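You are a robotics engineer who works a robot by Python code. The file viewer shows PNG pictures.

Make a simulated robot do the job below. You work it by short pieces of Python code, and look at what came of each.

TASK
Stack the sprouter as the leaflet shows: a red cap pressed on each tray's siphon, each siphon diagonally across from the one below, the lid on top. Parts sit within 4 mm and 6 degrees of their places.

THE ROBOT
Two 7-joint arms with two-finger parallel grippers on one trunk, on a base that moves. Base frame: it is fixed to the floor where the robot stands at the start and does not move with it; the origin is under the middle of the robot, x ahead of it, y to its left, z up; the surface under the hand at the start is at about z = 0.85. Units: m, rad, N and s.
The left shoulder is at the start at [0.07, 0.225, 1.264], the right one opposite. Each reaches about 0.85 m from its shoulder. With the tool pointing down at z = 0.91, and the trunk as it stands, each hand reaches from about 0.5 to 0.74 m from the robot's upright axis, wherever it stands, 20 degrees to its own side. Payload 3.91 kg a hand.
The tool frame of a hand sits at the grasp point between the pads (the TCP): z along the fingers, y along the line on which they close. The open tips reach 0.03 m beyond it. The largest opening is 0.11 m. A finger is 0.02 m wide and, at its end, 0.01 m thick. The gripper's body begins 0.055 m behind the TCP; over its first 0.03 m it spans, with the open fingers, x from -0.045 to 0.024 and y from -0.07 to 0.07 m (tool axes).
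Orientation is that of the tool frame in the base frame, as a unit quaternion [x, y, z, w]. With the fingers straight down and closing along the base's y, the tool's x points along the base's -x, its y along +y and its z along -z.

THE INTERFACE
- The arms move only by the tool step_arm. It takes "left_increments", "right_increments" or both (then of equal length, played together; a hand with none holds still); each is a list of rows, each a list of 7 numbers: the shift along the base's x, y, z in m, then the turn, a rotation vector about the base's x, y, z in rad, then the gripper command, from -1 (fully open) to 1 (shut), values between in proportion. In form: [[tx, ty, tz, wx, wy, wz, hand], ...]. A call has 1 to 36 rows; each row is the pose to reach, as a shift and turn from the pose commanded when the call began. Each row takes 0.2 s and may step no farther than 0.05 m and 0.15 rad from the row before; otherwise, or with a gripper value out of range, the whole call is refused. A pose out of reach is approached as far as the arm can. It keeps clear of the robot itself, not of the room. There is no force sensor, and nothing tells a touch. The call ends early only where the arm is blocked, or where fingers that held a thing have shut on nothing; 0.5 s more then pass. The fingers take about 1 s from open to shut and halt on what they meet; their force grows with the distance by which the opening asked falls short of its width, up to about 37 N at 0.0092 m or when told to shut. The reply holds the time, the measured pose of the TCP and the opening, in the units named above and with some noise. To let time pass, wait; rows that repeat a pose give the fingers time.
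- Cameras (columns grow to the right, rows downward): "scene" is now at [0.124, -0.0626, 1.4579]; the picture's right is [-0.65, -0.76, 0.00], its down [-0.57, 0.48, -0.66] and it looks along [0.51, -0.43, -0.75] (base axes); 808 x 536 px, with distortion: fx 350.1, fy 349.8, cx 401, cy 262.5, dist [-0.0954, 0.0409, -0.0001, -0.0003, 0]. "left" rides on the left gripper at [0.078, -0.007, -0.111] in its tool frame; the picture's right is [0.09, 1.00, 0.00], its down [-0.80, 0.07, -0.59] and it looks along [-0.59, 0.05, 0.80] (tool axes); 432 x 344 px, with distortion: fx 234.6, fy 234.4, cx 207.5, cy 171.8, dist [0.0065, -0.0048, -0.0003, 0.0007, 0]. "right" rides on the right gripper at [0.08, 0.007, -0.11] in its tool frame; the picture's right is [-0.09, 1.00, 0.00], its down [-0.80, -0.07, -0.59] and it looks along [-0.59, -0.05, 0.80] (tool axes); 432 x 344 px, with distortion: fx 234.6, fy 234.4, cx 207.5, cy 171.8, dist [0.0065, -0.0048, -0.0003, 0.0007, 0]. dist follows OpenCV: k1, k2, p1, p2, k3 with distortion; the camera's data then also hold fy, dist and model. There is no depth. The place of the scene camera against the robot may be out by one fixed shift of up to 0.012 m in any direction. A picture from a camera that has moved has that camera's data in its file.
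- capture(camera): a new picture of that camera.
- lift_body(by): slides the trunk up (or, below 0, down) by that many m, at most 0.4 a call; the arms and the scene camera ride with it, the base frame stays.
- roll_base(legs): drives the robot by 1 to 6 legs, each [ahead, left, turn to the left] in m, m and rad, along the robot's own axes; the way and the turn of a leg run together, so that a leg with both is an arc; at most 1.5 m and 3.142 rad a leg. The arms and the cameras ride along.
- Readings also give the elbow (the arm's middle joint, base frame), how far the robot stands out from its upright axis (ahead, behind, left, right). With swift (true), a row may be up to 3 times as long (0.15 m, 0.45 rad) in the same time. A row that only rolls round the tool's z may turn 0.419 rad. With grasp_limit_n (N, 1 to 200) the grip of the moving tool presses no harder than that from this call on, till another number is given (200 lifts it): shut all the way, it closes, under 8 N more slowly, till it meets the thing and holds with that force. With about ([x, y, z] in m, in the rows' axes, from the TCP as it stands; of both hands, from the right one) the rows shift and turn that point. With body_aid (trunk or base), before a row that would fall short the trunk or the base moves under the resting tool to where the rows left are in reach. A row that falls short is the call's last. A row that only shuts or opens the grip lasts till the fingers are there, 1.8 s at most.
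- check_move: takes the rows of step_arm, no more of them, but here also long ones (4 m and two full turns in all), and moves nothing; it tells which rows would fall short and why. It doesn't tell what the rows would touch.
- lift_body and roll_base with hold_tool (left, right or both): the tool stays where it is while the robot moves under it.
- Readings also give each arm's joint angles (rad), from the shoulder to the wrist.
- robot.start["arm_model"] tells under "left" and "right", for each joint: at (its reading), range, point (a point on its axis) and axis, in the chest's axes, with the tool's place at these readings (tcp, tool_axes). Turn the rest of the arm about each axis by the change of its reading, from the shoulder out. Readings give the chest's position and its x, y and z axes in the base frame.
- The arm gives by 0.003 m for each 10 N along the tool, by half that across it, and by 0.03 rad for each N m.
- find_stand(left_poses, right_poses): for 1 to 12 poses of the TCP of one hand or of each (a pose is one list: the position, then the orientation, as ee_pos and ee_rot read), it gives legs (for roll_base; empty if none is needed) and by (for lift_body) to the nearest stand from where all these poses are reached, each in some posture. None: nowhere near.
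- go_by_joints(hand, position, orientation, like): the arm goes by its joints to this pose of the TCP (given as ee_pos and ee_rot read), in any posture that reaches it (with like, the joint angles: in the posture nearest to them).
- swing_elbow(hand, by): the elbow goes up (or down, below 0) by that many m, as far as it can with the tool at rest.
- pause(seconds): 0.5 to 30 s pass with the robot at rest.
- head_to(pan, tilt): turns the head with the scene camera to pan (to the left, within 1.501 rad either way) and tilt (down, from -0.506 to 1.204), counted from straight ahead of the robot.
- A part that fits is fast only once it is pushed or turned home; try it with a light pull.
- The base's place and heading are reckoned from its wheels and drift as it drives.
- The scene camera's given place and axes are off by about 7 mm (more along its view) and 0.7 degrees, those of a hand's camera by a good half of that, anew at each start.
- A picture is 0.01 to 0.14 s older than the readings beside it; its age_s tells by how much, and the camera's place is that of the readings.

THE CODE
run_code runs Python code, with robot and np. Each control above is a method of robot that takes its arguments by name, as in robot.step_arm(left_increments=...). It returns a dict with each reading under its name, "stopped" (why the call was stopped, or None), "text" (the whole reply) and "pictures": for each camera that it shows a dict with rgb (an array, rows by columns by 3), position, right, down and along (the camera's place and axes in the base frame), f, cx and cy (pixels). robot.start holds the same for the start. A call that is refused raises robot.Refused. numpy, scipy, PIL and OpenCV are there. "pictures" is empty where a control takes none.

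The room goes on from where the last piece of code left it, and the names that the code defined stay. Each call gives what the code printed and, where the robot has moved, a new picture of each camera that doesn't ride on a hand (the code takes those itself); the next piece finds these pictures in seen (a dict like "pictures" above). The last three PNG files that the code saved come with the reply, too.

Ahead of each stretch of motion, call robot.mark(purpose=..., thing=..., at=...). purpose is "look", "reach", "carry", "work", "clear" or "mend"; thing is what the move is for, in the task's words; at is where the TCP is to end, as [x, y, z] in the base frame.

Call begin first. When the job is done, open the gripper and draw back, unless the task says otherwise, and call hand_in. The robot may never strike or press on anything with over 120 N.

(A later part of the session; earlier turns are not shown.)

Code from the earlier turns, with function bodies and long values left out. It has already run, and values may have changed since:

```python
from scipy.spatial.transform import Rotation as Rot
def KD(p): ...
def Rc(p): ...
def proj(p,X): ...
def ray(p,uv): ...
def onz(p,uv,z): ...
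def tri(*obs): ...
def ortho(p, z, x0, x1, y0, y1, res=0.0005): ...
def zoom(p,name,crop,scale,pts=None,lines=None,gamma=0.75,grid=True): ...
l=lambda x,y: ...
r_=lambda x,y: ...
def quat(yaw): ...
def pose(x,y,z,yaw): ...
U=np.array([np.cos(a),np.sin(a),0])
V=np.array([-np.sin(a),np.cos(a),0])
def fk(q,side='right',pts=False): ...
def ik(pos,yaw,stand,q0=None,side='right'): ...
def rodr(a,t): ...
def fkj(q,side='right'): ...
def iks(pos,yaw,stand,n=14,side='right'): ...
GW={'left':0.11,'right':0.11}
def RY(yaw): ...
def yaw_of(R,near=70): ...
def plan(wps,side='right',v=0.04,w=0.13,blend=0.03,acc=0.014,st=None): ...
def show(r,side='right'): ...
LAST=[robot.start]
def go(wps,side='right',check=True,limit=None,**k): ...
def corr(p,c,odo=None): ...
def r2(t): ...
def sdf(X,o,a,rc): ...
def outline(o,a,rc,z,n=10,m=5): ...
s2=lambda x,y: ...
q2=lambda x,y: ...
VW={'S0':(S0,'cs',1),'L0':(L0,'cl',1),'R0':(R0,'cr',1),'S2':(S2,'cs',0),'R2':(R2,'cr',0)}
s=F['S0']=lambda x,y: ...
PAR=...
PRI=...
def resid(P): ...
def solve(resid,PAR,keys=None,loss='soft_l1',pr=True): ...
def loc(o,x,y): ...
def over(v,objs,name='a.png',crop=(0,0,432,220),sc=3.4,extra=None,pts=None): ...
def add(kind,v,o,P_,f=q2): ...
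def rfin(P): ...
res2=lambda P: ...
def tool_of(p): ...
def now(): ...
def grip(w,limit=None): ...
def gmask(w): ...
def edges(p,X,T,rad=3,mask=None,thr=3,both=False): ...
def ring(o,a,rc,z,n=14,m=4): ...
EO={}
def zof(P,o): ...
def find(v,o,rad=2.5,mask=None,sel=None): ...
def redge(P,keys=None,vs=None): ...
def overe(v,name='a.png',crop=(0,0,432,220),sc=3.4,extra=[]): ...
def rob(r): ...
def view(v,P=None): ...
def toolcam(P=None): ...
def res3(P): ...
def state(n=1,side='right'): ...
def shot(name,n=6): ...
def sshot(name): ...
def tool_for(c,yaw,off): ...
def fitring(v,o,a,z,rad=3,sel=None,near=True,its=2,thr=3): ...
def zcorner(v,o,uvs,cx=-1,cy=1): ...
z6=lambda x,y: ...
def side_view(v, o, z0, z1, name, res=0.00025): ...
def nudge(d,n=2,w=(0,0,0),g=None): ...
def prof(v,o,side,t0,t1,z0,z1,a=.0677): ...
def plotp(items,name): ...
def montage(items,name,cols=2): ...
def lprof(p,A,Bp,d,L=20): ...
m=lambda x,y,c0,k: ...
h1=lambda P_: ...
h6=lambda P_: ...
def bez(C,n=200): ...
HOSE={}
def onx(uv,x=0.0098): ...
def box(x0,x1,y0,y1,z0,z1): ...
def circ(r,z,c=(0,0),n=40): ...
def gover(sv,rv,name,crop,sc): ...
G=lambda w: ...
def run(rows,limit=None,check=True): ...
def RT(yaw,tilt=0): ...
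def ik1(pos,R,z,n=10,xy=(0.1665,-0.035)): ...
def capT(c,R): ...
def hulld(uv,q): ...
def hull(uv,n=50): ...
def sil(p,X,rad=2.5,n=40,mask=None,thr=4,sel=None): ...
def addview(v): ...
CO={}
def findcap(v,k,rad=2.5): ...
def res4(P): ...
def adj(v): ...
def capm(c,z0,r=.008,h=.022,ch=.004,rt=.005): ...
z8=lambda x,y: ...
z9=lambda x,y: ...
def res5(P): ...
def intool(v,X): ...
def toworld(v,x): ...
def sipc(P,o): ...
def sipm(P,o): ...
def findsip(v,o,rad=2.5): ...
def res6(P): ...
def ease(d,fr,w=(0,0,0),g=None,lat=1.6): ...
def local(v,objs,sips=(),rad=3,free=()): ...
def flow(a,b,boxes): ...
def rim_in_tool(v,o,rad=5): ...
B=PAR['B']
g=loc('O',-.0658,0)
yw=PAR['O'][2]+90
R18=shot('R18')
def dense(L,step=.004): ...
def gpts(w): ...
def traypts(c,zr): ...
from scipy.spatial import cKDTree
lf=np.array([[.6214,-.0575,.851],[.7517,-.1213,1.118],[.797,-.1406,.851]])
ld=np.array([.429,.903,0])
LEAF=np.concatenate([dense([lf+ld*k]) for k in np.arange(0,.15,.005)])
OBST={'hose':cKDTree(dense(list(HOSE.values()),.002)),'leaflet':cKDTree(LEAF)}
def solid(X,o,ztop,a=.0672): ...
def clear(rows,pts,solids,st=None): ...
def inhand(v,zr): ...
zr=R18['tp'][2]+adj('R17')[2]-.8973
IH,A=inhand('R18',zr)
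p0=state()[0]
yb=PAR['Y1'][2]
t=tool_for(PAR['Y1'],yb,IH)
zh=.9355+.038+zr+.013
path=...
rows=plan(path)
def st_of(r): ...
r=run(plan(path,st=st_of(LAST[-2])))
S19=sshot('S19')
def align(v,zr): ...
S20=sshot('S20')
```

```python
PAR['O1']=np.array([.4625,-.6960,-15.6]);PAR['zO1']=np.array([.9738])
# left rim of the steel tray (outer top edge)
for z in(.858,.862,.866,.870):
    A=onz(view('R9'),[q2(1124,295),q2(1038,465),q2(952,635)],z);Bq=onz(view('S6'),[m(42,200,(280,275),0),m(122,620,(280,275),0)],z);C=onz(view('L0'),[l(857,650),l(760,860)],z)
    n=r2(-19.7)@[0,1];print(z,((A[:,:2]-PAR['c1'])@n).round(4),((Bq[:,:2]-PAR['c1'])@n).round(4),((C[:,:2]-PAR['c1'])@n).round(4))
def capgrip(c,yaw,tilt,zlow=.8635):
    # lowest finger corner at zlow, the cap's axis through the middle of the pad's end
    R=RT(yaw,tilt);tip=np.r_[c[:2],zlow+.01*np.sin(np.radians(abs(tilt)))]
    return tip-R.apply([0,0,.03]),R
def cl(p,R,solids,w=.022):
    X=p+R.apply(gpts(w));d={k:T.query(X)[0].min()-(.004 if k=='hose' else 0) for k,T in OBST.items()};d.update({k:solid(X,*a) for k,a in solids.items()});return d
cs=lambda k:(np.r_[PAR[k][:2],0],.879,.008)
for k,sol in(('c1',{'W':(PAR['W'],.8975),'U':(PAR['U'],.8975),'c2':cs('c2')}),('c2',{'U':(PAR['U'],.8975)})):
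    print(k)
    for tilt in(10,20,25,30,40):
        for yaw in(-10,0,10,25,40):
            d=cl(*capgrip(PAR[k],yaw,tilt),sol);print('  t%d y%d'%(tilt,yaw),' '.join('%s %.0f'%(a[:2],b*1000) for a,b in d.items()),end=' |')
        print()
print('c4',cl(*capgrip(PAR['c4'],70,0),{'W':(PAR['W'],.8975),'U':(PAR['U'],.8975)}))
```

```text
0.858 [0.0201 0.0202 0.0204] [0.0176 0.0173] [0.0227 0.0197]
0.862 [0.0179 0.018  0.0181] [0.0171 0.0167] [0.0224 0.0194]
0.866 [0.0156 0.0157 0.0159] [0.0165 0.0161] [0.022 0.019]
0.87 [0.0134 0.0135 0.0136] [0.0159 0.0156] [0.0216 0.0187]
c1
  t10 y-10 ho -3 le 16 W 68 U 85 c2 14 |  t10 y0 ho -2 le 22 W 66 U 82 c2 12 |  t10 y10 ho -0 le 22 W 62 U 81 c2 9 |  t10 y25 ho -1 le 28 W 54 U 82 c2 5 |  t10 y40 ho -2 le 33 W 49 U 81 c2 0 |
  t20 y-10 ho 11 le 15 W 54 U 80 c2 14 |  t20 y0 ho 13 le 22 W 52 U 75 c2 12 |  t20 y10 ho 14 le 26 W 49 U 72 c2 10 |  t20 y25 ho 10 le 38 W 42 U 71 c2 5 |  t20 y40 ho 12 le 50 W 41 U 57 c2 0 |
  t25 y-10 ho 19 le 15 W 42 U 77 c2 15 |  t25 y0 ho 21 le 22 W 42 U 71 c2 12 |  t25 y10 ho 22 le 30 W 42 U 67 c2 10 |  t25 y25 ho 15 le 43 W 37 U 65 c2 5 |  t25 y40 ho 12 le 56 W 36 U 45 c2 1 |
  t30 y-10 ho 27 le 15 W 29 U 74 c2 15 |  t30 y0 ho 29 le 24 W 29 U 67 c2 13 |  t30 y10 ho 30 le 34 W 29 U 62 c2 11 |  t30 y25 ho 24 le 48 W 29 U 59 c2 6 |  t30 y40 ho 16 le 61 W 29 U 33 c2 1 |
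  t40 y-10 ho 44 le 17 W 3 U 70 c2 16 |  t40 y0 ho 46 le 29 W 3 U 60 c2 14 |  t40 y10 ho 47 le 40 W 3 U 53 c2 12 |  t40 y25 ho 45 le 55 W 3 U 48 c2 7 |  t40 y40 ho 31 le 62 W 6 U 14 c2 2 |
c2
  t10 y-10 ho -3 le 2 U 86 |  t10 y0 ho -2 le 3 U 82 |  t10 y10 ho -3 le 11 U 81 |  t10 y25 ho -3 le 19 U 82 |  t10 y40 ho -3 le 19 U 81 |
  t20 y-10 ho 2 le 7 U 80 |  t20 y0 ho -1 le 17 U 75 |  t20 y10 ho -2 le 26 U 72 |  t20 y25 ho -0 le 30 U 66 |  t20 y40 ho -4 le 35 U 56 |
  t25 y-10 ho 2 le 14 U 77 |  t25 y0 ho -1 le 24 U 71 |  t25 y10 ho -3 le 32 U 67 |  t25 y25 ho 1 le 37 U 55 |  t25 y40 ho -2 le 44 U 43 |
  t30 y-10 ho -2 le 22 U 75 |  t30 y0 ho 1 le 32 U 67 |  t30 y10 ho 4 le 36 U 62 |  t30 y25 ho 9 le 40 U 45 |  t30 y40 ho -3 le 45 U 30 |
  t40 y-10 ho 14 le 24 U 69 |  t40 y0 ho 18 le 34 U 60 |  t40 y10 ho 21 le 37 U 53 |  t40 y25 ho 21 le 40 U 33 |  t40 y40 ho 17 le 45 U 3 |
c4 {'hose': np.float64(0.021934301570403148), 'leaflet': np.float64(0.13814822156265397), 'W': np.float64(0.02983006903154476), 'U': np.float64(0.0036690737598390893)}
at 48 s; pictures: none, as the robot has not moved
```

```python
def yt(R):return yaw_of(R),np.degrees(np.arcsin(-R.as_matrix()[2,0]))
def plan(wps,side='right',v=0.045,w=0.14,blend=0.03,acc=0.014,st=None):
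    p0,R0_,_=st or state();y0,t0=yt(R0_);tilt=(R0_*RT(y0,t0).inv()).as_rotvec()
    W=np.array([np.r_[p0,y0,GW[side],t0]]+[np.r_[x[0],x[1],x[2],x[3] if len(x)>3 else 0] for x in wps],float);D=np.diff(W,axis=0)
    d=np.maximum(np.linalg.norm(D[:,:3],axis=1),np.radians(np.hypot(D[:,3],D[:,5]))*v/w);d=np.maximum(d,1e-5);s=np.r_[0,np.cumsum(d)];L=s[-1]
    def at(x):
        for i in range(1,len(s)-1):
            b=min(blend,d[i-1]*0.5,d[i]*0.5)
            if abs(x-s[i])<b:
                t=(x-s[i]+b)/(2*b);A=W[i]+(W[i-1]-W[i])*b/d[i-1];B=W[i]+(W[i+1]-W[i])*b/d[i]
                return (1-t)**2*A+2*t*(1-t)*W[i]+t*t*B
        return np.array([np.interp(x,s,W[:,k]) for k in range(6)])
    n=1
    while True:
        k=np.arange(n);sp=np.minimum(v,np.minimum((k+.6)*acc,(n-k-.4)*acc))
        if sp.sum()>=L:break
        n+=1
    rows=[]
    for x in np.cumsum(sp)*L/sp.sum():
        a=at(x);R=Rot.from_rotvec(tilt*(1-min(1,2*x/L)))*RT(a[3],a[5])
        rows.append([float(q) for q in(*(a[:3]-p0),*(R*R0_.inv()).as_rotvec(),G(a[4]))])
    return rows
pg,Rg=capgrip(PAR['c1'],8,28,.860);ph=pg-Rg.apply([0,0,.045]);p0=state()[0]
SOL={'W':(PAR['W'],.8975),'U':(PAR['U'],.8975),'c2':cs('c2'),'c1':cs('c1')}
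path=[((p0[0],p0[1],1.03),-15.6,.02),(ph-.05*U-.07*V+[0,0,.07],8,.026,24),(ph,8,.026,28)]
rows=plan(path);clear(rows,gpts(.026),SOL)
Rp=RT(74.4,28);pp=np.r_[sipc(PAR,'O1'),.951]-Rp.apply([0,0,.03])
run(plan(path+[(pg,8,.026,28),(ph+[0,0,.05]-.03*U,8,.026,28),(pp+[0,0,.07],74.4,.02,28),(pp,74.4,.02,28)],v=.05,w=.15,acc=.03),check='only')
run(rows,check='only')
```

```text
clearance (m,row) {'hose': (0.0429, 17), 'leaflet': (0.0308, 17), 'W': (0.0431, 15), 'U': (0.0733, 13), 'c2': (0.044, 17), 'c1': (0.0305, 17)}
29 rows; check: right hand would fall short: row 22, 23, 24, 25, 26, 27, 28, 29 (row 22: joint 1, 5 at its end (1 is at the shoulder); short by 0.045 m and 0.087 rad; another posture of the arm reaches the last pose; with body_aid the robot looks for a place from which the rows are in reach)
17 rows; check: every row is in reach
at 48 s; pictures: scene
```

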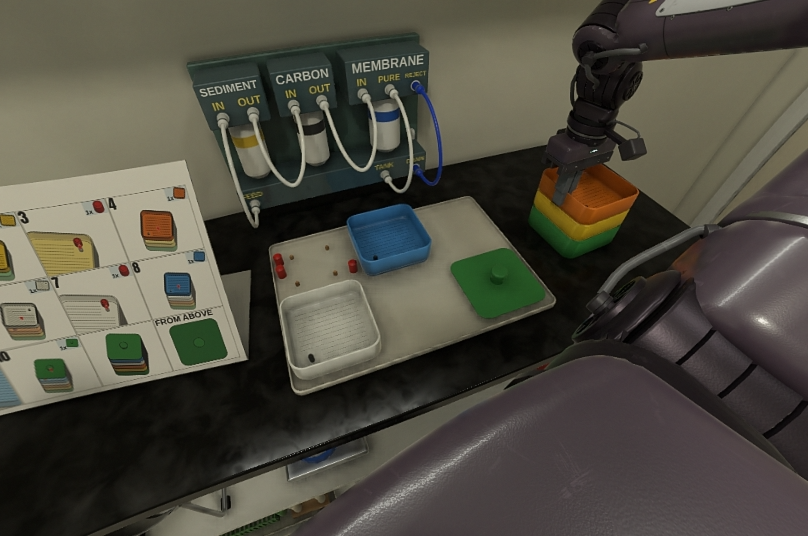

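```python
def wall(X,o,zt):
    d=np.abs(sdf(X,o,.0657,.02))-.0015;h=X[:,2]-zt;return np.where((d>0)&(h>0),np.hypot(d,h),np.maximum(d,h)).min()
so=sipc(PAR,'O1')
for tilt in(22,25,28):
    for yaw in(-15.6,0,60,74.4,120,164.4):
        p,R=capgrip(so,yaw,tilt,.9405+.0075);X=p+R.apply(gpts(.021))
        print(tilt,yaw,'wall %.1f'%(wall(X,PAR['O1'],.9738)*1000),[(z,len(ik1(p,R,z,4)),len(ik1(p+[0,0,.055],R,z,4))) for z in(1.154,1.26)])
```

```text
22 -15.6 wall -0.2 [(1.154, 4, 4), (1.26, 4, 4)]
22 0 wall -0.2 [(1.154, 4, 4), (1.26, 4, 4)]
22 60 wall 0.4 [(1.154, 4, 4), (1.26, 4, 4)]
22 74.4 wall 0.7 [(1.154, 4, 4), (1.26, 4, 4)]
22 120 wall 4.7 [(1.154, 4, 4), (1.26, 4, 4)]
22 164.4 wall 0.7 [(1.154, 4, 3), (1.26, 4, 4)]
25 -15.6 wall 0.0 [(1.154, 4, 4), (1.26, 4, 4)]
25 0 wall -0.5 [(1.154, 4, 4), (1.26, 4, 4)]
25 60 wall 0.4 [(1.154, 4, 4), (1.26, 4, 4)]
25 74.4 wall 0.7 [(1.154, 4, 4), (1.26, 4, 4)]
25 120 wall 4.8 [(1.154, 4, 4), (1.26, 4, 4)]
25 164.4 wall 0.7 [(1.154, 3, 3), (1.26, 4, 4)]
28 -15.6 wall -0.7 [(1.154, 4, 4), (1.26, 4, 4)]
28 0 wall -1.4 [(1.154, 4, 4), (1.26, 4, 4)]
28 60 wall -0.0 [(1.154, 4, 4), (1.26, 4, 4)]
28 74.4 wall 0.7 [(1.154, 4, 4), (1.26, 4, 4)]
28 120 wall 5.0 [(1.154, 4, 4), (1.26, 4, 4)]
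28 164.4 wall 0.7 [(1.154, 2, 4), (1.26, 4, 4)]
at 48 s; pictures: none, as the robot has not moved
```

```python
for yaw in(100,120):
    p,R=capgrip(so,yaw,25,.948);print(ik1(p,R,1.154,4).round(2));print(ik1(p+[0,0,.055],R,1.154,3).round(2))
pg,Rg=capgrip(PAR['c1'],8,25,.860);ph=pg-Rg.apply([0,0,.045])
path=[((p0[0],p0[1],1.03),-15.6,.02),(ph-.05*U-.07*V+[0,0,.07],8,.026,22),(ph,8,.026,25)]
for yaw in(105,120):
    pp,Rp=capgrip(so,yaw,25,.948)
    for ym in(8,50):
        print(yaw,ym,end=' ');run(plan(path+[(pg,8,.026,25),(ph+[0,0,.05]-.03*U,8,.026,25),(pp+[.07,.1,.075],ym,.02,25),(pp+[0,0,.06],yaw,.02,25),(pp,yaw,.02,25)],v=.07,w=.2,acc=.05),check='only')
```

```text
[[-0.29  2.13 -0.52  1.16 -1.43  1.19 -0.79  0.14]
 [-0.28  2.17 -0.58  1.2  -1.32  1.23 -0.71  0.15]
 [-0.28  2.16 -0.57  1.19 -1.34  1.22 -0.73  0.15]
 [-0.25  2.32 -0.82  1.37 -0.66  1.33 -0.21  0.19]]
[[-0.23  2.45 -0.89  1.38 -0.5   1.46 -0.1   0.21]
 [-0.24  2.43 -0.86  1.36 -0.64  1.46 -0.21  0.21]
 [-0.39  2.31 -0.65  1.14 -1.41  1.45 -0.89  0.18]]
[[-0.43  2.44 -0.86  1.4  -0.29  1.37 -0.26  0.2 ]
 [-0.48  2.28 -0.56  1.21 -1.22  1.29 -0.98  0.16]
 [-0.46  2.31 -0.62  1.26 -1.08  1.32 -0.86  0.17]
 [-0.43  2.43 -0.83  1.39 -0.39  1.37 -0.33  0.19]]
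[[-0.39  2.52 -0.88  1.37 -0.43  1.48 -0.39  0.21]
 [-0.4   2.5  -0.83  1.35 -0.63  1.48 -0.54  0.21]
 [-0.41  2.49 -0.8   1.33 -0.73  1.48 -0.63  0.21]]
105 8 28 rows; check: every row is in reach
105 50 24 rows; check: every row is in reach
120 8 29 rows; check: every row is in reach
120 50 25 rows; check: every row is in reach
at 48 s; pictures: scene
```

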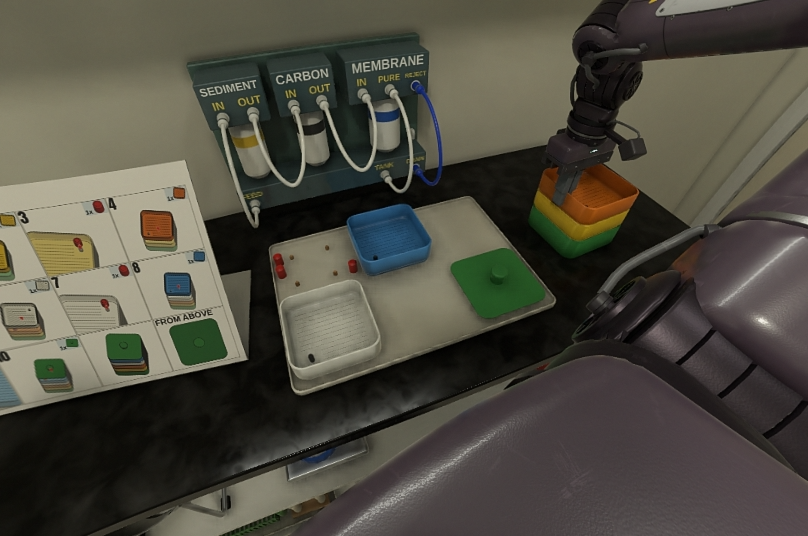

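```python
robot.mark(purpose='clear',thing='orange tray',at=[float(p0[0]),float(p0[1]),1.03])
grip(.019)
pg,Rg=capgrip(PAR['c1'],13,25,.8615);ph=pg-Rg.apply([0,0,.04]);p0=state()[0]
rows=plan([((p0[0],p0[1],1.03),-15.6,.02),(ph-.05*U-.07*V+[0,0,.07],13,.024,22),(ph,13,.024,25)]);clear(rows,gpts(.024),SOL)
robot.mark(purpose='reach',thing='red cap',at=[*map(float,pg)])
run(rows);R21=shot('R21');S21=sshot('S21')
def capover(v,ks,name,crop,sc):
    p=view(v);zoom(p,name,crop,sc,lines=[l_ for k in ks for l_ in proj(p,capm(PAR[k],*PAR['cap'])).reshape(3,-1,2)])
zoom(R21,'a.png',(0,0,432,220),3.4);capover('R21',['c1','c2'],'b.png',(130,70,290,180),8);zoom(S21,'c.png',(180,60,460,330),3.6)
```

```text
t 49.0 pos [0.4785, -0.6318, 0.9765] yaw -15.74 tilt [0.0042 0.0014] w 0.0195 q [0.204, 2.182, -0.59, 1.684, -1.161, 0.559, 1.829] chest [0.1659, -0.0352, 1.1531] stop None
clearance (m,row) {'hose': (0.0291, 17), 'leaflet': (0.0329, 17), 'W': (0.0449, 15), 'U': (0.0714, 13), 'c2': (0.0379, 17), 'c1': (0.0263, 17)}
17 rows; check: every row is in reach
t 53.3 pos [0.7094, -0.1873, 0.9293] yaw 13.22 tilt [ 0.0955 -0.4213] w 0.0226 q [-0.955, 2.508, 0.846, 1.922, -0.857, -0.021, 2.573] chest [0.1672, -0.0342, 1.1537] stop None
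R21 tool [ 0.7087 -0.1874  0.9294] yaw 13.22 tilt [ 0.0958 -0.4219]
at 53 s; pictures: scene, a.png, b.png, c.png
```

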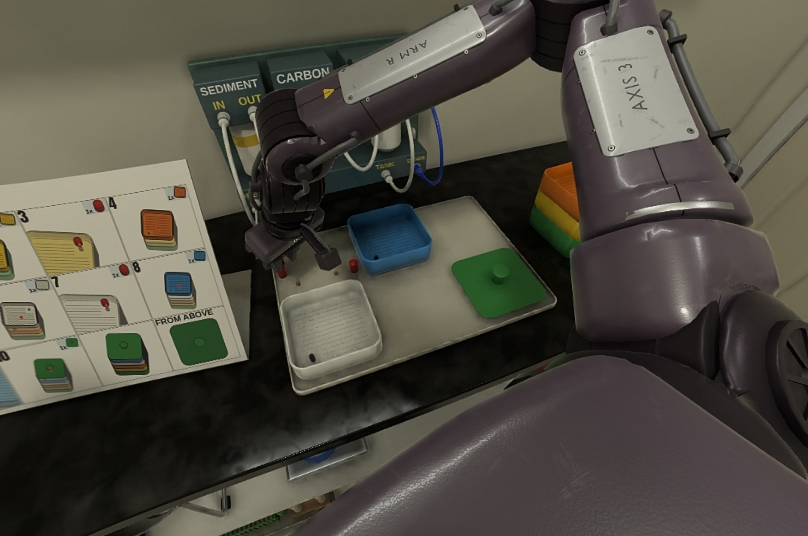

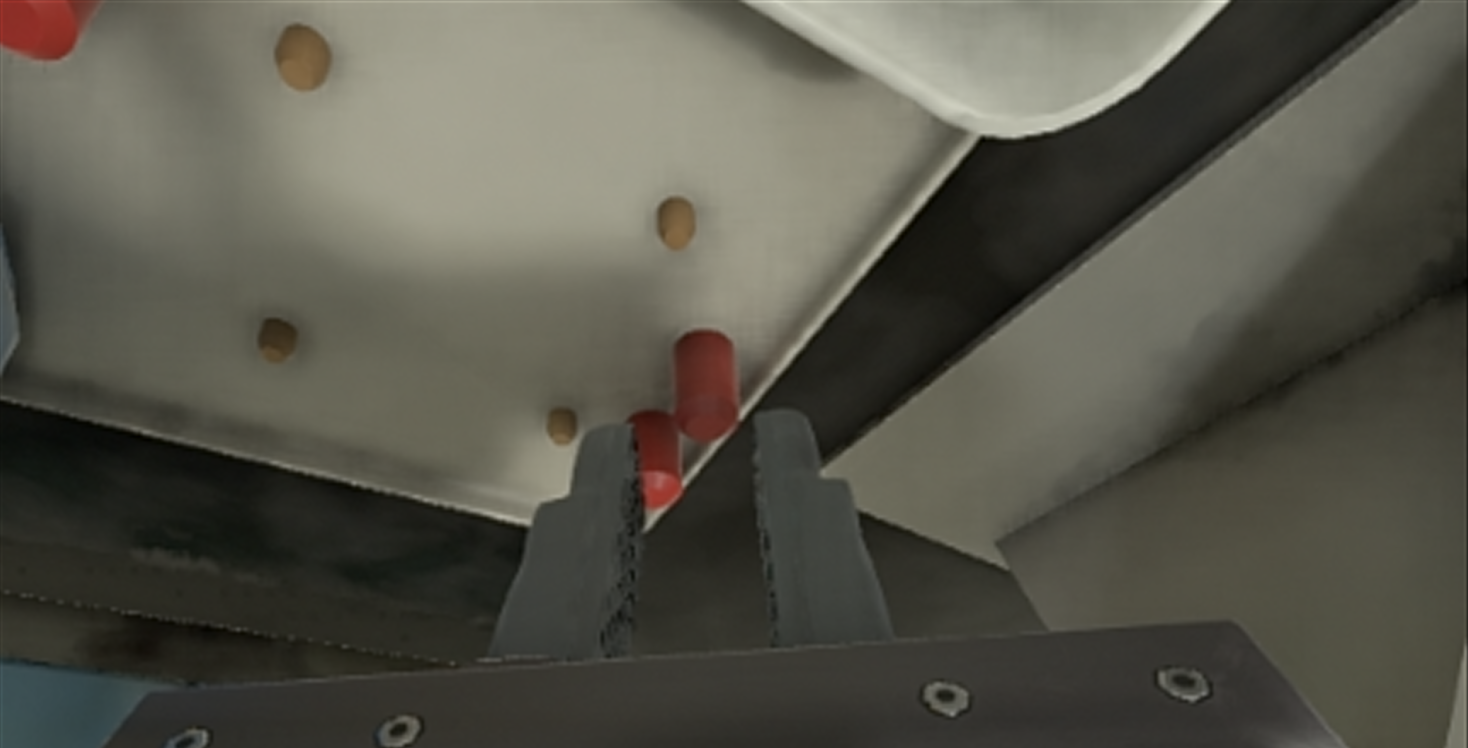

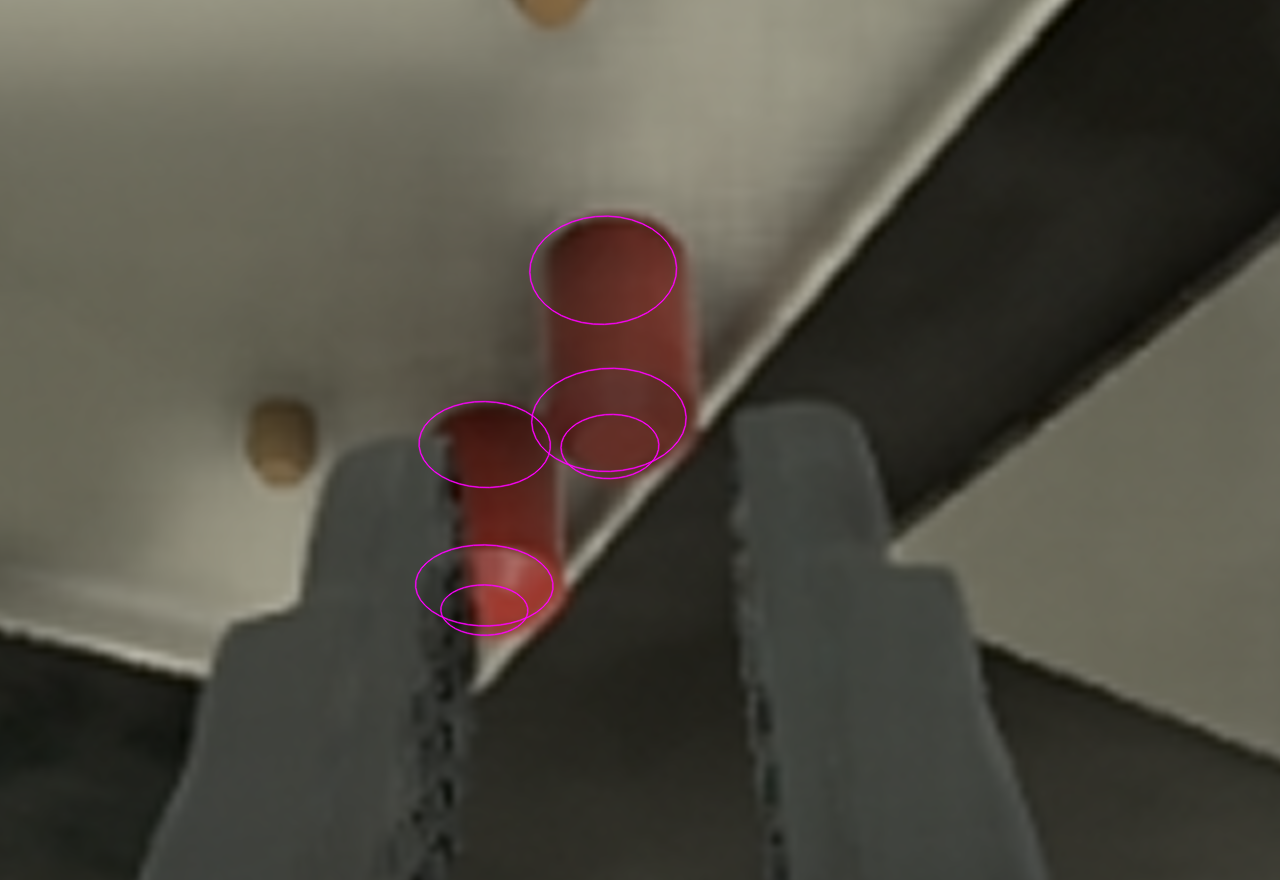

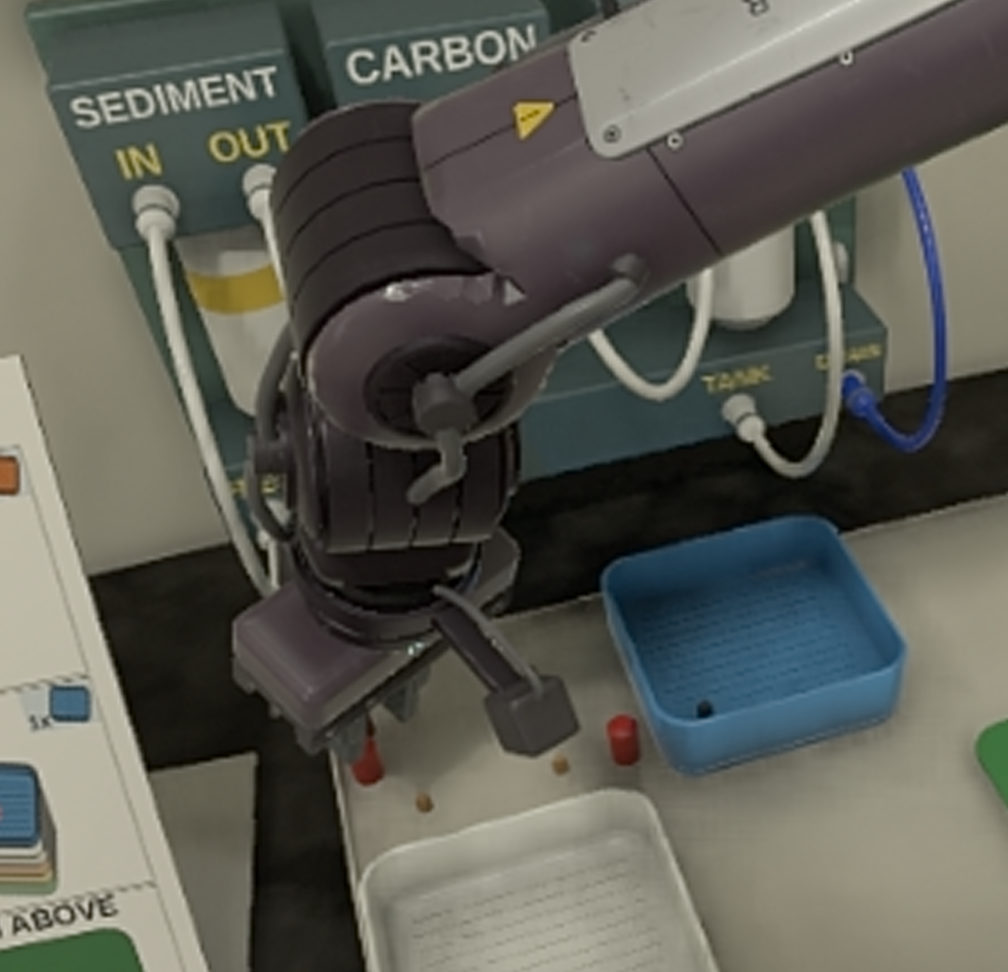

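```python
addview('R21')
for k,x in(('seed4',(303,58)),('seed2',(676,223)),('seed3',(278,340)),('seed1',(562,426))):add('pt','R21',k,x)
add('pt','R10','seed2',(1152,586),z8)
for k in list(EO):
    if k[0] in('L0','S0','S6'):EO.pop(k)
for it in range(2):
    find('R21','W',4 if it==0 else 1.5);findcap('R21','c1',3 if it==0 else 1.5);findcap('R21','c2',2.5 if it==0 else 1.5)
    S=solve(res6,PAR,None if it else ['dR21','c1','c2','seed1','seed2','seed3','seed4'],loss='linear',pr=False)
for k in['cr','kcr','dim','cap','sip','c1','c2','c4','dR21','seed1','seed2','seed3','seed4','Y1','zY1']:print(k,PAR[k].round(4))
print(adj('R21'))
for z in(.860,.863,.866):
    n=r2(-19.7)@[0,1]
    print(z,*[((onz(view(v),uv,z)[:,:2]-PAR['c1'])@n).round(4) for v,uv in(('R9',[q2(1124,295),q2(1038,465),q2(952,635)]),('S6',[m(42,200,(280,275),0),m(122,620,(280,275),0)]),('R21',[[130+1076/8,70],[130+760/8,70+368/8],[130+500/8,70+672/8]]))])
capover('R21',['c1','c2'],'b.png',(130,70,290,180),8)
```

```text
code14:63: RuntimeWarning: invalid value encountered in sqrt
  sd=un(np.sqrt(np.diag(np.linalg.pinv(S.jac.T@S.jac))));PAR.update(un(S.x))
cr [ 0.0019  0.0068 -0.0031  0.0048 -0.0019 -0.0013]
kcr [ 0.0026 -0.3505 -0.3011]
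dim [0.0657 0.0196 0.8973 0.8981 0.0671 0.8625]
cap [0.8554 0.0078 0.0242 0.0033 0.005 ]
sip [0.038  0.0336 0.0038 0.0147 0.0024 0.0028]
c1 [ 0.7367 -0.1801]
c2 [ 0.7667 -0.1904]
c4 [ 0.6618 -0.2887]
dR21 [-0.0005 -0.0002 -0.0001  0.0002 -0.0007  0.    ]
seed1 [ 0.7645 -0.2153  0.8587]
seed2 [ 0.6984 -0.1918  0.8589]
seed3 [ 0.7415 -0.2811  0.8581]
seed4 [ 0.6751 -0.2575  0.8585]
Y1 [  0.4617  -0.6958 -15.5292]
zY1 [0.9359]
[-0.00008942 -0.000671   -0.00019336]
0.86 [0.0187 0.0188 0.0188] [0.0173 0.0169] [0.0188 0.0185 0.0183]
0.863 [0.017  0.0171 0.0172] [0.0169 0.0165] [0.0168 0.0166 0.0164]
0.866 [0.0153 0.0154 0.0155] [0.0165 0.0161] [0.0149 0.0146 0.0145]
at 53 s; pictures: b.png
```

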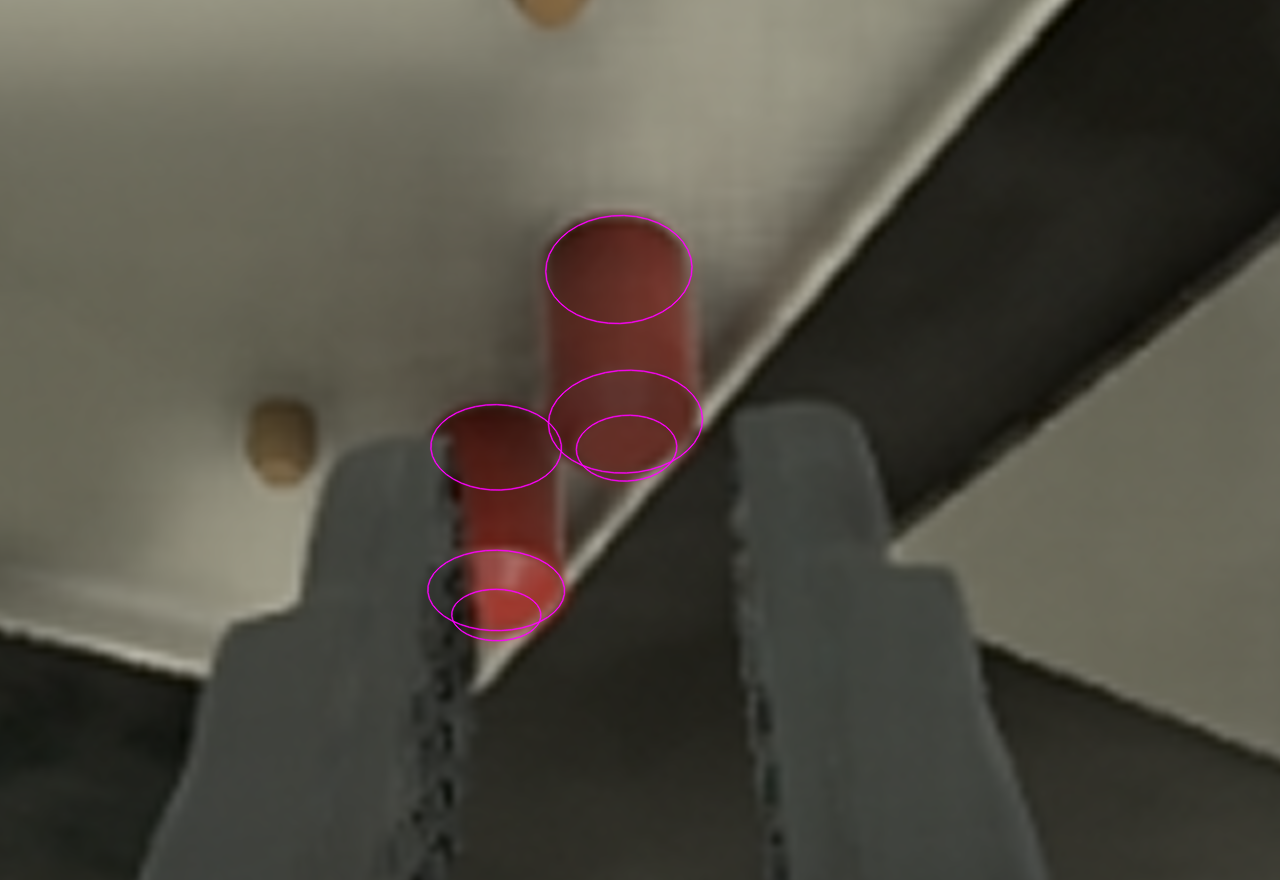

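```python
pg,Rg=capgrip(PAR['c1'],13,25,.8620);pg=pg-adj('R21')
run(plan([(pg,13,.024,25)],acc=.008,v=.02));R22=shot('R22')
def localc(v,ks,pts=(),rad=3):
    addview(v)
    for it in range(2):
        for k in ks:findcap(v,k,rad if it==0 else 1.5)
        f=lambda P:np.concatenate([P['d'+v]/PRI['d'+v]]+[.6*rob(hulld(proj(view(v,P),capm(P[k],*P['cap'])),CO[v,k])/.35) for k in ks if len(CO[v,k])]+[(proj(view(v,P),P[k])[0]-uv)/.35 for k,uv in pts])
        S=solve(f,PAR,['d'+v],loss='linear',pr=False)
    print(v,PAR['d'+v].round(4),np.sqrt(np.mean(S.fun**2)).round(2))
localc('R22',['c1']);print('cap axis at tip height, in tool',intool('R22',[*PAR['c1'],.8662]).round(4))
zoom(R22,'a.png',(0,0,432,220),3.4);capover('R22',['c1','c2'],'b.png',(130,90,290,200),8)
```

```text
5 rows; check: every row is in reach
t 54.7 pos [0.7252, -0.1821, 0.8956] yaw 13.05 tilt [ 0.0995 -0.4268] w 0.0226 q [-1.049, 2.555, 0.824, 1.845, -0.784, -0.065, 2.55] chest [0.1669, -0.0341, 1.1537] stop None
R22 tool [ 0.7243 -0.1822  0.8952] yaw 13.07 tilt [ 0.1004 -0.4265]
R22 [-0.0005 -0.0006 -0.0001  0.0006 -0.0005 -0.0002] 0.67
cap axis at tip height, in tool [ 0.0003 -0.0003  0.0313]
at 55 s; pictures: scene, a.png, b.png
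```

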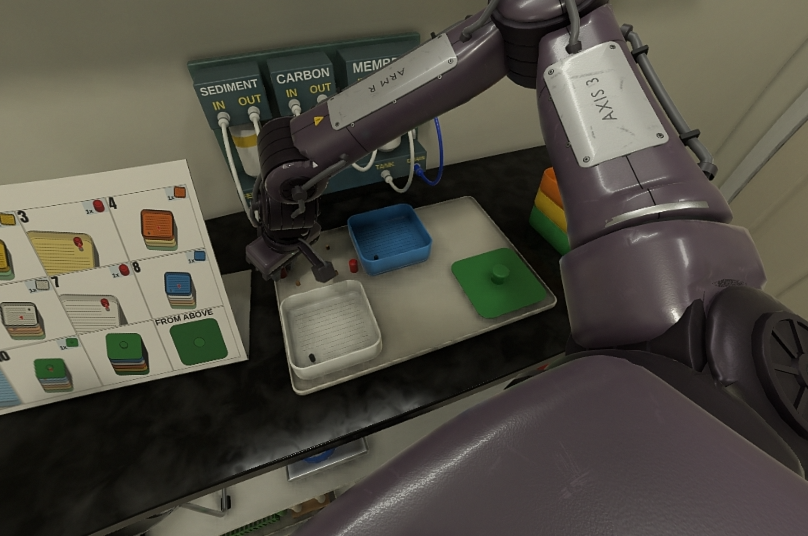

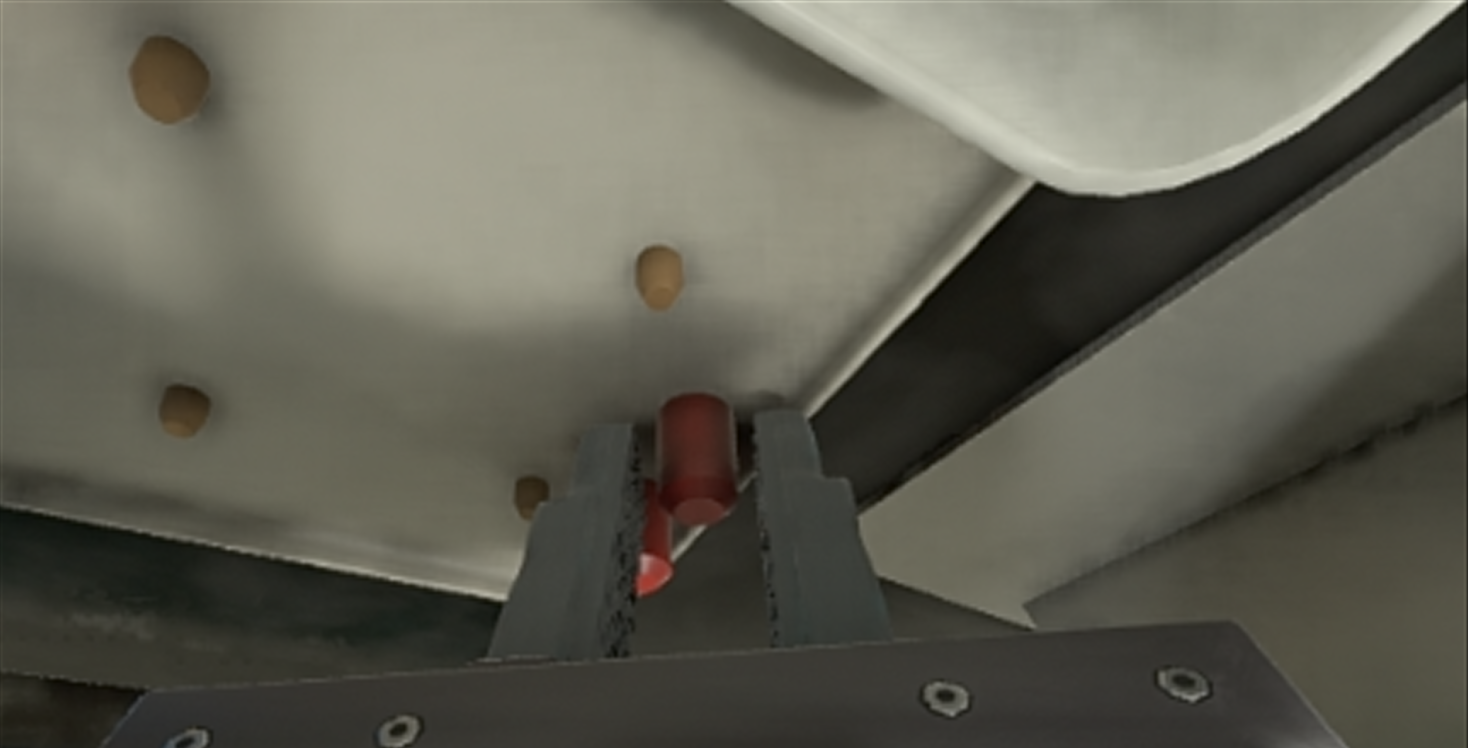

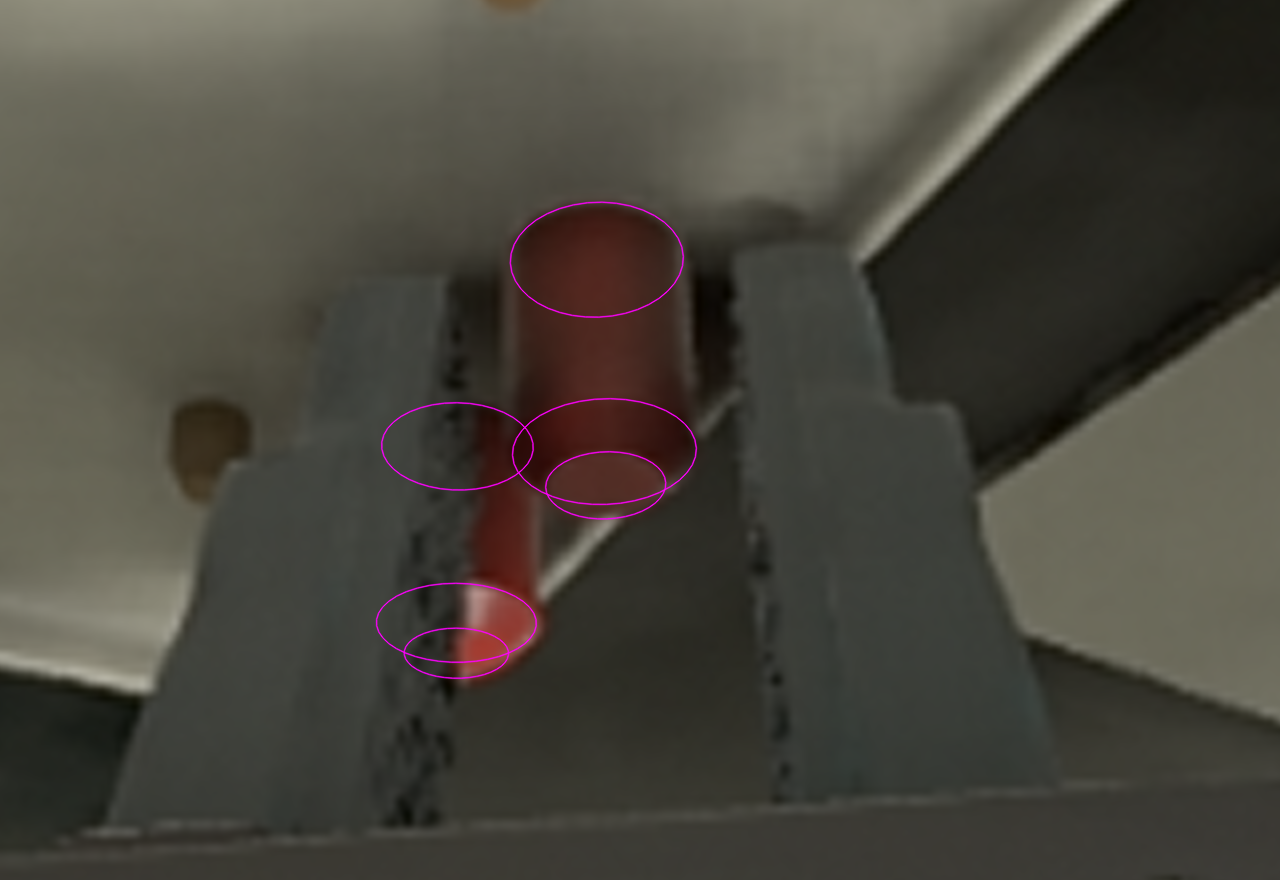

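```python
run([[0,0,-.0012,0,0,0,G(.02)],[0,0,-.0012,0,0,0,1]]);R23=shot('R23')
PEG=['seed1','seed2','seed3','seed4']
PAR['peg']=np.array([.004,.008,.004,.002])
def pegm(P,k):return capm(P[k][:2],P['cap'][0],*P['peg'])
PO={}
def findpeg(v,k,rad=2):
    p=view(v);PO[v,k]=sil(p,pegm(PAR,k),rad,24,gmask(p['w']))
addview('R23');PAR['dR23']=PAR['dR22'].copy()
vsn=['R9','R10','R21','R22','R23']
def resc(P):
    vs={v:view(v,P) for v in vsn+['S9','S6']}
    o=[P['d'+v]/PRI['d'+v] for v in vsn]+[(P['peg']-[.004,.008,.004,.002])/.001]
    o+=[.6*rob(hulld(proj(vs[v],pegm(P,k)),e)/.35) for (v,k),e in PO.items() if len(e)]
    o+=[.6*rob(hulld(proj(vs[v],capm(P[k],*P['cap'])),e)/.35) for (v,k),e in CO.items() if len(e) and v in vs]
    return np.concatenate(o+[.5*rob(redge(P,[k for k in EO if k[0] in vsn],vs))]+[[P[k][2]-.8587 for k in PEG]])
for it in range(2):
    for v,ks in(('R9',['seed2','seed4']),('R10',['seed2']),('R21',PEG),('R22',PEG),('R23',PEG)):
        for k in ks:findpeg(v,k,2.5 if it==0 else 1.5)
    for v in('R22','R23'):find(v,'W',4 if it==0 else 1.5)
    S=solve(resc,PAR,['d'+v for v in vsn]+PEG+['peg','c1','c2'],loss='linear',pr=it==1)
CB=intool('R23',[*PAR['c1'],PAR['cap'][0]]);CA=intool('R23',[*PAR['c1'],PAR['cap'][0]+1])-CB;print(CB,CA)
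def heldm(CB,CA):
    CA=CA/np.linalg.norm(CA);y=np.array([0,1.,0]);x=np.cross(y,CA);x/=np.linalg.norm(x);y=np.cross(CA,x);return CB+capm((0,0),0,*PAR['cap'][1:])@np.array([x,y,CA])
def heldover(p,name,extra=[],crop=(165,85,245,165),sc=11):zoom(p,name,crop,sc,lines=list(proj(toolcam(),heldm(CB,CA)).reshape(3,-1,2))+extra,gamma=.6)
heldover(R23,'a.png');zoom(R23,'b.png',(165,85,245,165),11,gamma=.6)
```

```text
2 rows; check: every row is in reach
t 55.4 pos [0.7253, -0.182, 0.8952] yaw 13.02 tilt [ 0.1014 -0.4266] w 0.0146 q [-1.051, 2.555, 0.822, 1.843, -0.782, -0.065, 2.548] chest [0.1667, -0.0338, 1.1537] stop None
R23 tool [ 0.7244 -0.1821  0.8948] yaw 13.05 tilt [ 0.1017 -0.4264]
rms 0.458 799
dR9 [ 0.      0.0001  0.0001  0.0011 -0.0001  0.0008] +- [0.0003 0.0002 0.0002 0.0012 0.0012 0.0009]
dR10 [ 0.0002  0.0001  0.0005 -0.0004 -0.     -0.0008] +- [0.0002 0.0002 0.0002 0.0012 0.0013 0.001 ]
dR21 [-0.0004 -0.0002 -0.     -0.0001 -0.0004 -0.0004] +- [0.0002 0.0002 0.0003 0.0012 0.0012 0.0011]
dR22 [-0.0006 -0.0007 -0.0002  0.0004 -0.0002 -0.0003] +- [0.0002 0.0002 0.0002 0.0012 0.0012 0.0011]
dR23 [-0.0006 -0.0008 -0.0002  0.0004 -0.0005 -0.0004] +- [0.0002 0.0002 0.0002 0.0013 0.0012 0.0011]
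seed1 [ 0.7645 -0.2153  0.8587] +- [0.0004 0.0002 1.    ]
seed2 [ 0.6988 -0.1917  0.8587] +- [0.0001 0.0001 1.    ]
seed3 [ 0.7412 -0.281   0.8587] +- [0.0002 0.0002 1.    ]
seed4 [ 0.6753 -0.2575  0.8587] +- [0.0001 0.0002 1.    ]
peg [0.0039 0.0081 0.0035 0.0025] +- [0.     0.0002 0.0003 0.0001]
c1 [ 0.7366 -0.1801] +- [0.0002 0.0001]
c2 [ 0.7667 -0.1904] +- [0.0003 0.0002]
[ 0.00464546 -0.00031718  0.04062562] [-0.42405597  0.00202509 -0.90563372]
at 55 s; pictures: scene, a.png, b.png
```

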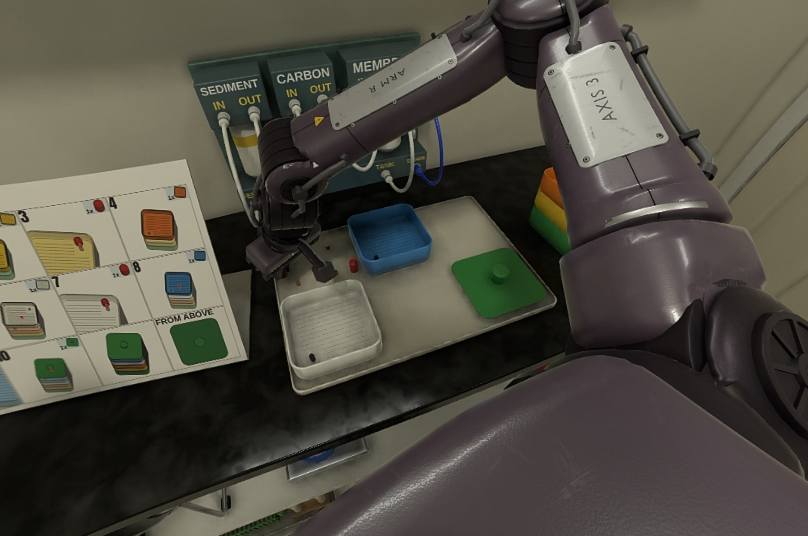

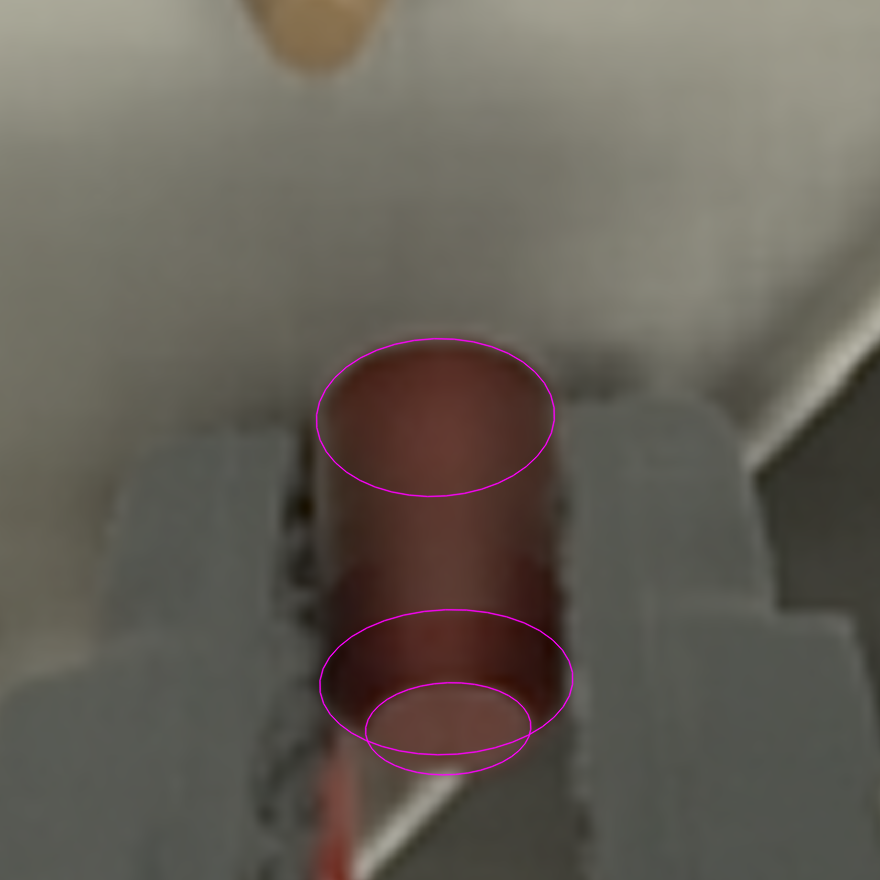

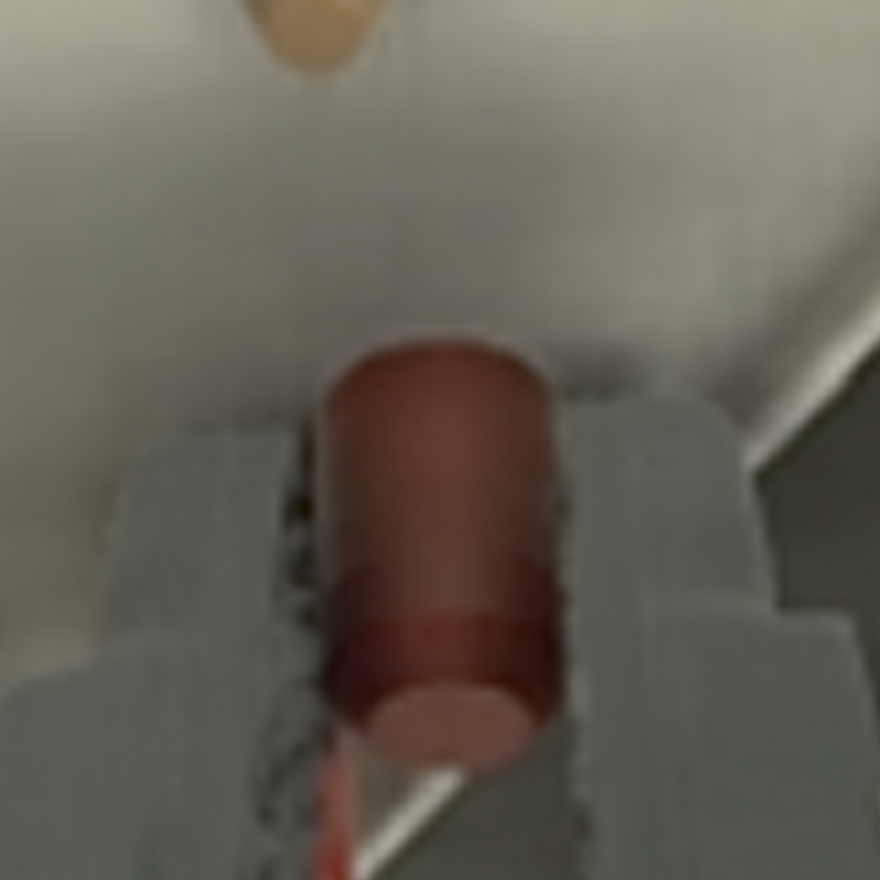

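```python
CB[1]=-.0001;p0=state()[0];so=sipc(PAR,'O1');Rp=RT(118,25.1);pp=np.r_[so,.969]-Rp.apply(CB)
path=[(p0+[0,0,.014],13,0,25),(ph+[0,0,.06]-.05*U-.04*V,13,0,25),(pp+[.065,.10,.035],65,0,25),(pp+[0,0,.03],118,0,25.1),(pp,118,0,25.1)]
rows=plan(path,blend=.025);clear(rows,np.r_[gpts(.015),heldm(CB,CA)],{'W':(PAR['W'],.8975),'U':(PAR['U'],.8975),'c2':cs('c2')});clear(rows[:-2],np.r_[gpts(.015),heldm(CB,CA)],{'O1':(PAR['O1'],.974)})
robot.mark(purpose='carry',thing='red cap',at=[*map(float,pp)])
r=run(rows)
if r:
    R24=shot('R24');S24=sshot('S24');p=view('R24');print(yt(state()[1]))
    heldover(R24,'a.png',list(proj(p,sipm(PAR,'O1')).reshape(3,-1,2)),(165,75,245,160),10);zoom(R24,'b.png',(0,0,432,220),3.4);zoom(S24,'c.png',(515,100,675,265),6)
```

```text
Traceback (most recent call last):
  File "code59", line 4, in <module>
    rows=plan(path,blend=.025);clear(rows,np.r_[gpts(.015),heldm(CB,CA)],{'W':(PAR['W'],.8975),'U':(PAR['U'],.8975),'c2':cs('c2')});clear(rows[:-2],np.r_[gpts(.015),heldm(CB,CA)],{'O1':(PAR['O1'],.974)})
  File "code52", line 16, in plan
    k=np.arange(n);sp=np.minimum(v,np.minimum((k+.6)*acc,(n-k-.4)*acc))
                                   ~~~~~~~~~~^^^^^^^^^^^^^^^^^^^^^^^^^
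<run_path>.BrokenOff: this piece has run for an hour
at 55 s; pictures: none, as the robot has not moved
```

```python
print(path);print({k:v.round(4) for k,v in PAR.items() if k in('O1','zO1','Y1','zY1','B','W','U','D','c2','c4','sip','cl','odo','knob')})
```

```text
[(array([ 0.72436142, -0.1820721 ,  0.90882089]), 13, 0, 25), (array([ 0.64865753, -0.20956786,  0.98916773]), 13, 0, 25), (array([-230487.71605057,  190745.27838364,       1.0427599 ]), 65, 0, 25), (array([-230487.78105057,  190745.17838364,       1.0377599 ]), 118, 0, 25.1), (array([-230487.78105057,  190745.17838364,       1.0077599 ]), 118, 0, 25.1)]
{'cl': array([ 0.002 , -0.0043, -0.0016,  0.0072,  0.0039, -0.0034]), 'odo': array([-0.0028,  0.0019, -0.0021]), 'B': array([  0.4615,  -0.6958, -15.5405]), 'U': array([  0.6681,  -0.3773, -19.7461]), 'W': array([  0.5712,  -0.1831, -19.5859]), 'D': array([  0.4707,  -0.4652, -19.5799]), 'knob': array([ 0.47  , -0.4649,  0.887 ]), 'c2': array([ 0.7667, -0.1904]), 'c4': array([ 0.6618, -0.2887]), 'Y1': array([  0.4617,  -0.6958, -15.5292]), 'zY1': array([0.9359]), 'sip': array([0.038 , 0.0336, 0.0038, 0.0147, 0.0024, 0.0028]), 'O1': array([-230487.7771,  190745.2428, -157195.6377]), 'zO1': array([557978.9167])}
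at 55 s; pictures: none, as the robot has not moved
```

```python
PAR['O1']=np.array([.4625,-.6960,-15.6]);PAR['zO1']=np.array([.9738])
_plan=plan
def plan(wps,*a,**k):
    for x in wps:assert np.all(np.isfinite(x[0])) and .3<x[0][0]<.82 and -.85<x[0][1]<-.1 and .87<x[0][2]<1.3 and -120<x[1]<260,x
    return _plan(wps,*a,**k)
p0=state()[0];so=sipc(PAR,'O1');Rp=RT(118,25.1);pp=np.r_[so,.969]-Rp.apply(CB)
path=[(p0+[0,0,.014],13,0,25),(ph+[0,0,.06]-.05*U-.04*V,13,0,25),(pp+[.065,.10,.035],65,0,25),(pp+[0,0,.03],118,0,25.1),(pp,118,0,25.1)]
rows=plan(path,blend=.025);clear(rows,np.r_[gpts(.015),heldm(CB,CA)],{'W':(PAR['W'],.8975),'U':(PAR['U'],.8975),'c2':cs('c2')});clear(rows[:-2],np.r_[gpts(.015),heldm(CB,CA)],{'O1':(PAR['O1'],.974)})
run(rows,check='only')
```

```text
clearance (m,row) {'hose': (0.0247, 1), 'leaflet': (0.03, 1), 'W': (0.0429, 1), 'U': (0.0654, 7), 'c2': (0.0096, 1)}
clearance (m,row) {'hose': (0.0247, 1), 'leaflet': (0.03, 1), 'O1': (0.0214, 20)}
22 rows; check: right hand would fall short: row 9, 10, 11, 12, 13, 14, 15, 16, 17, 18, 19, 20, 21, 22 (row 9: joint 5 at its end (1 is at the shoulder); short by 0.019 m and 0.052 rad; another posture of the arm reaches the last pose; with body_aid the robot looks for a place from which the rows are in reach)
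at 55 s; pictures: scene
```

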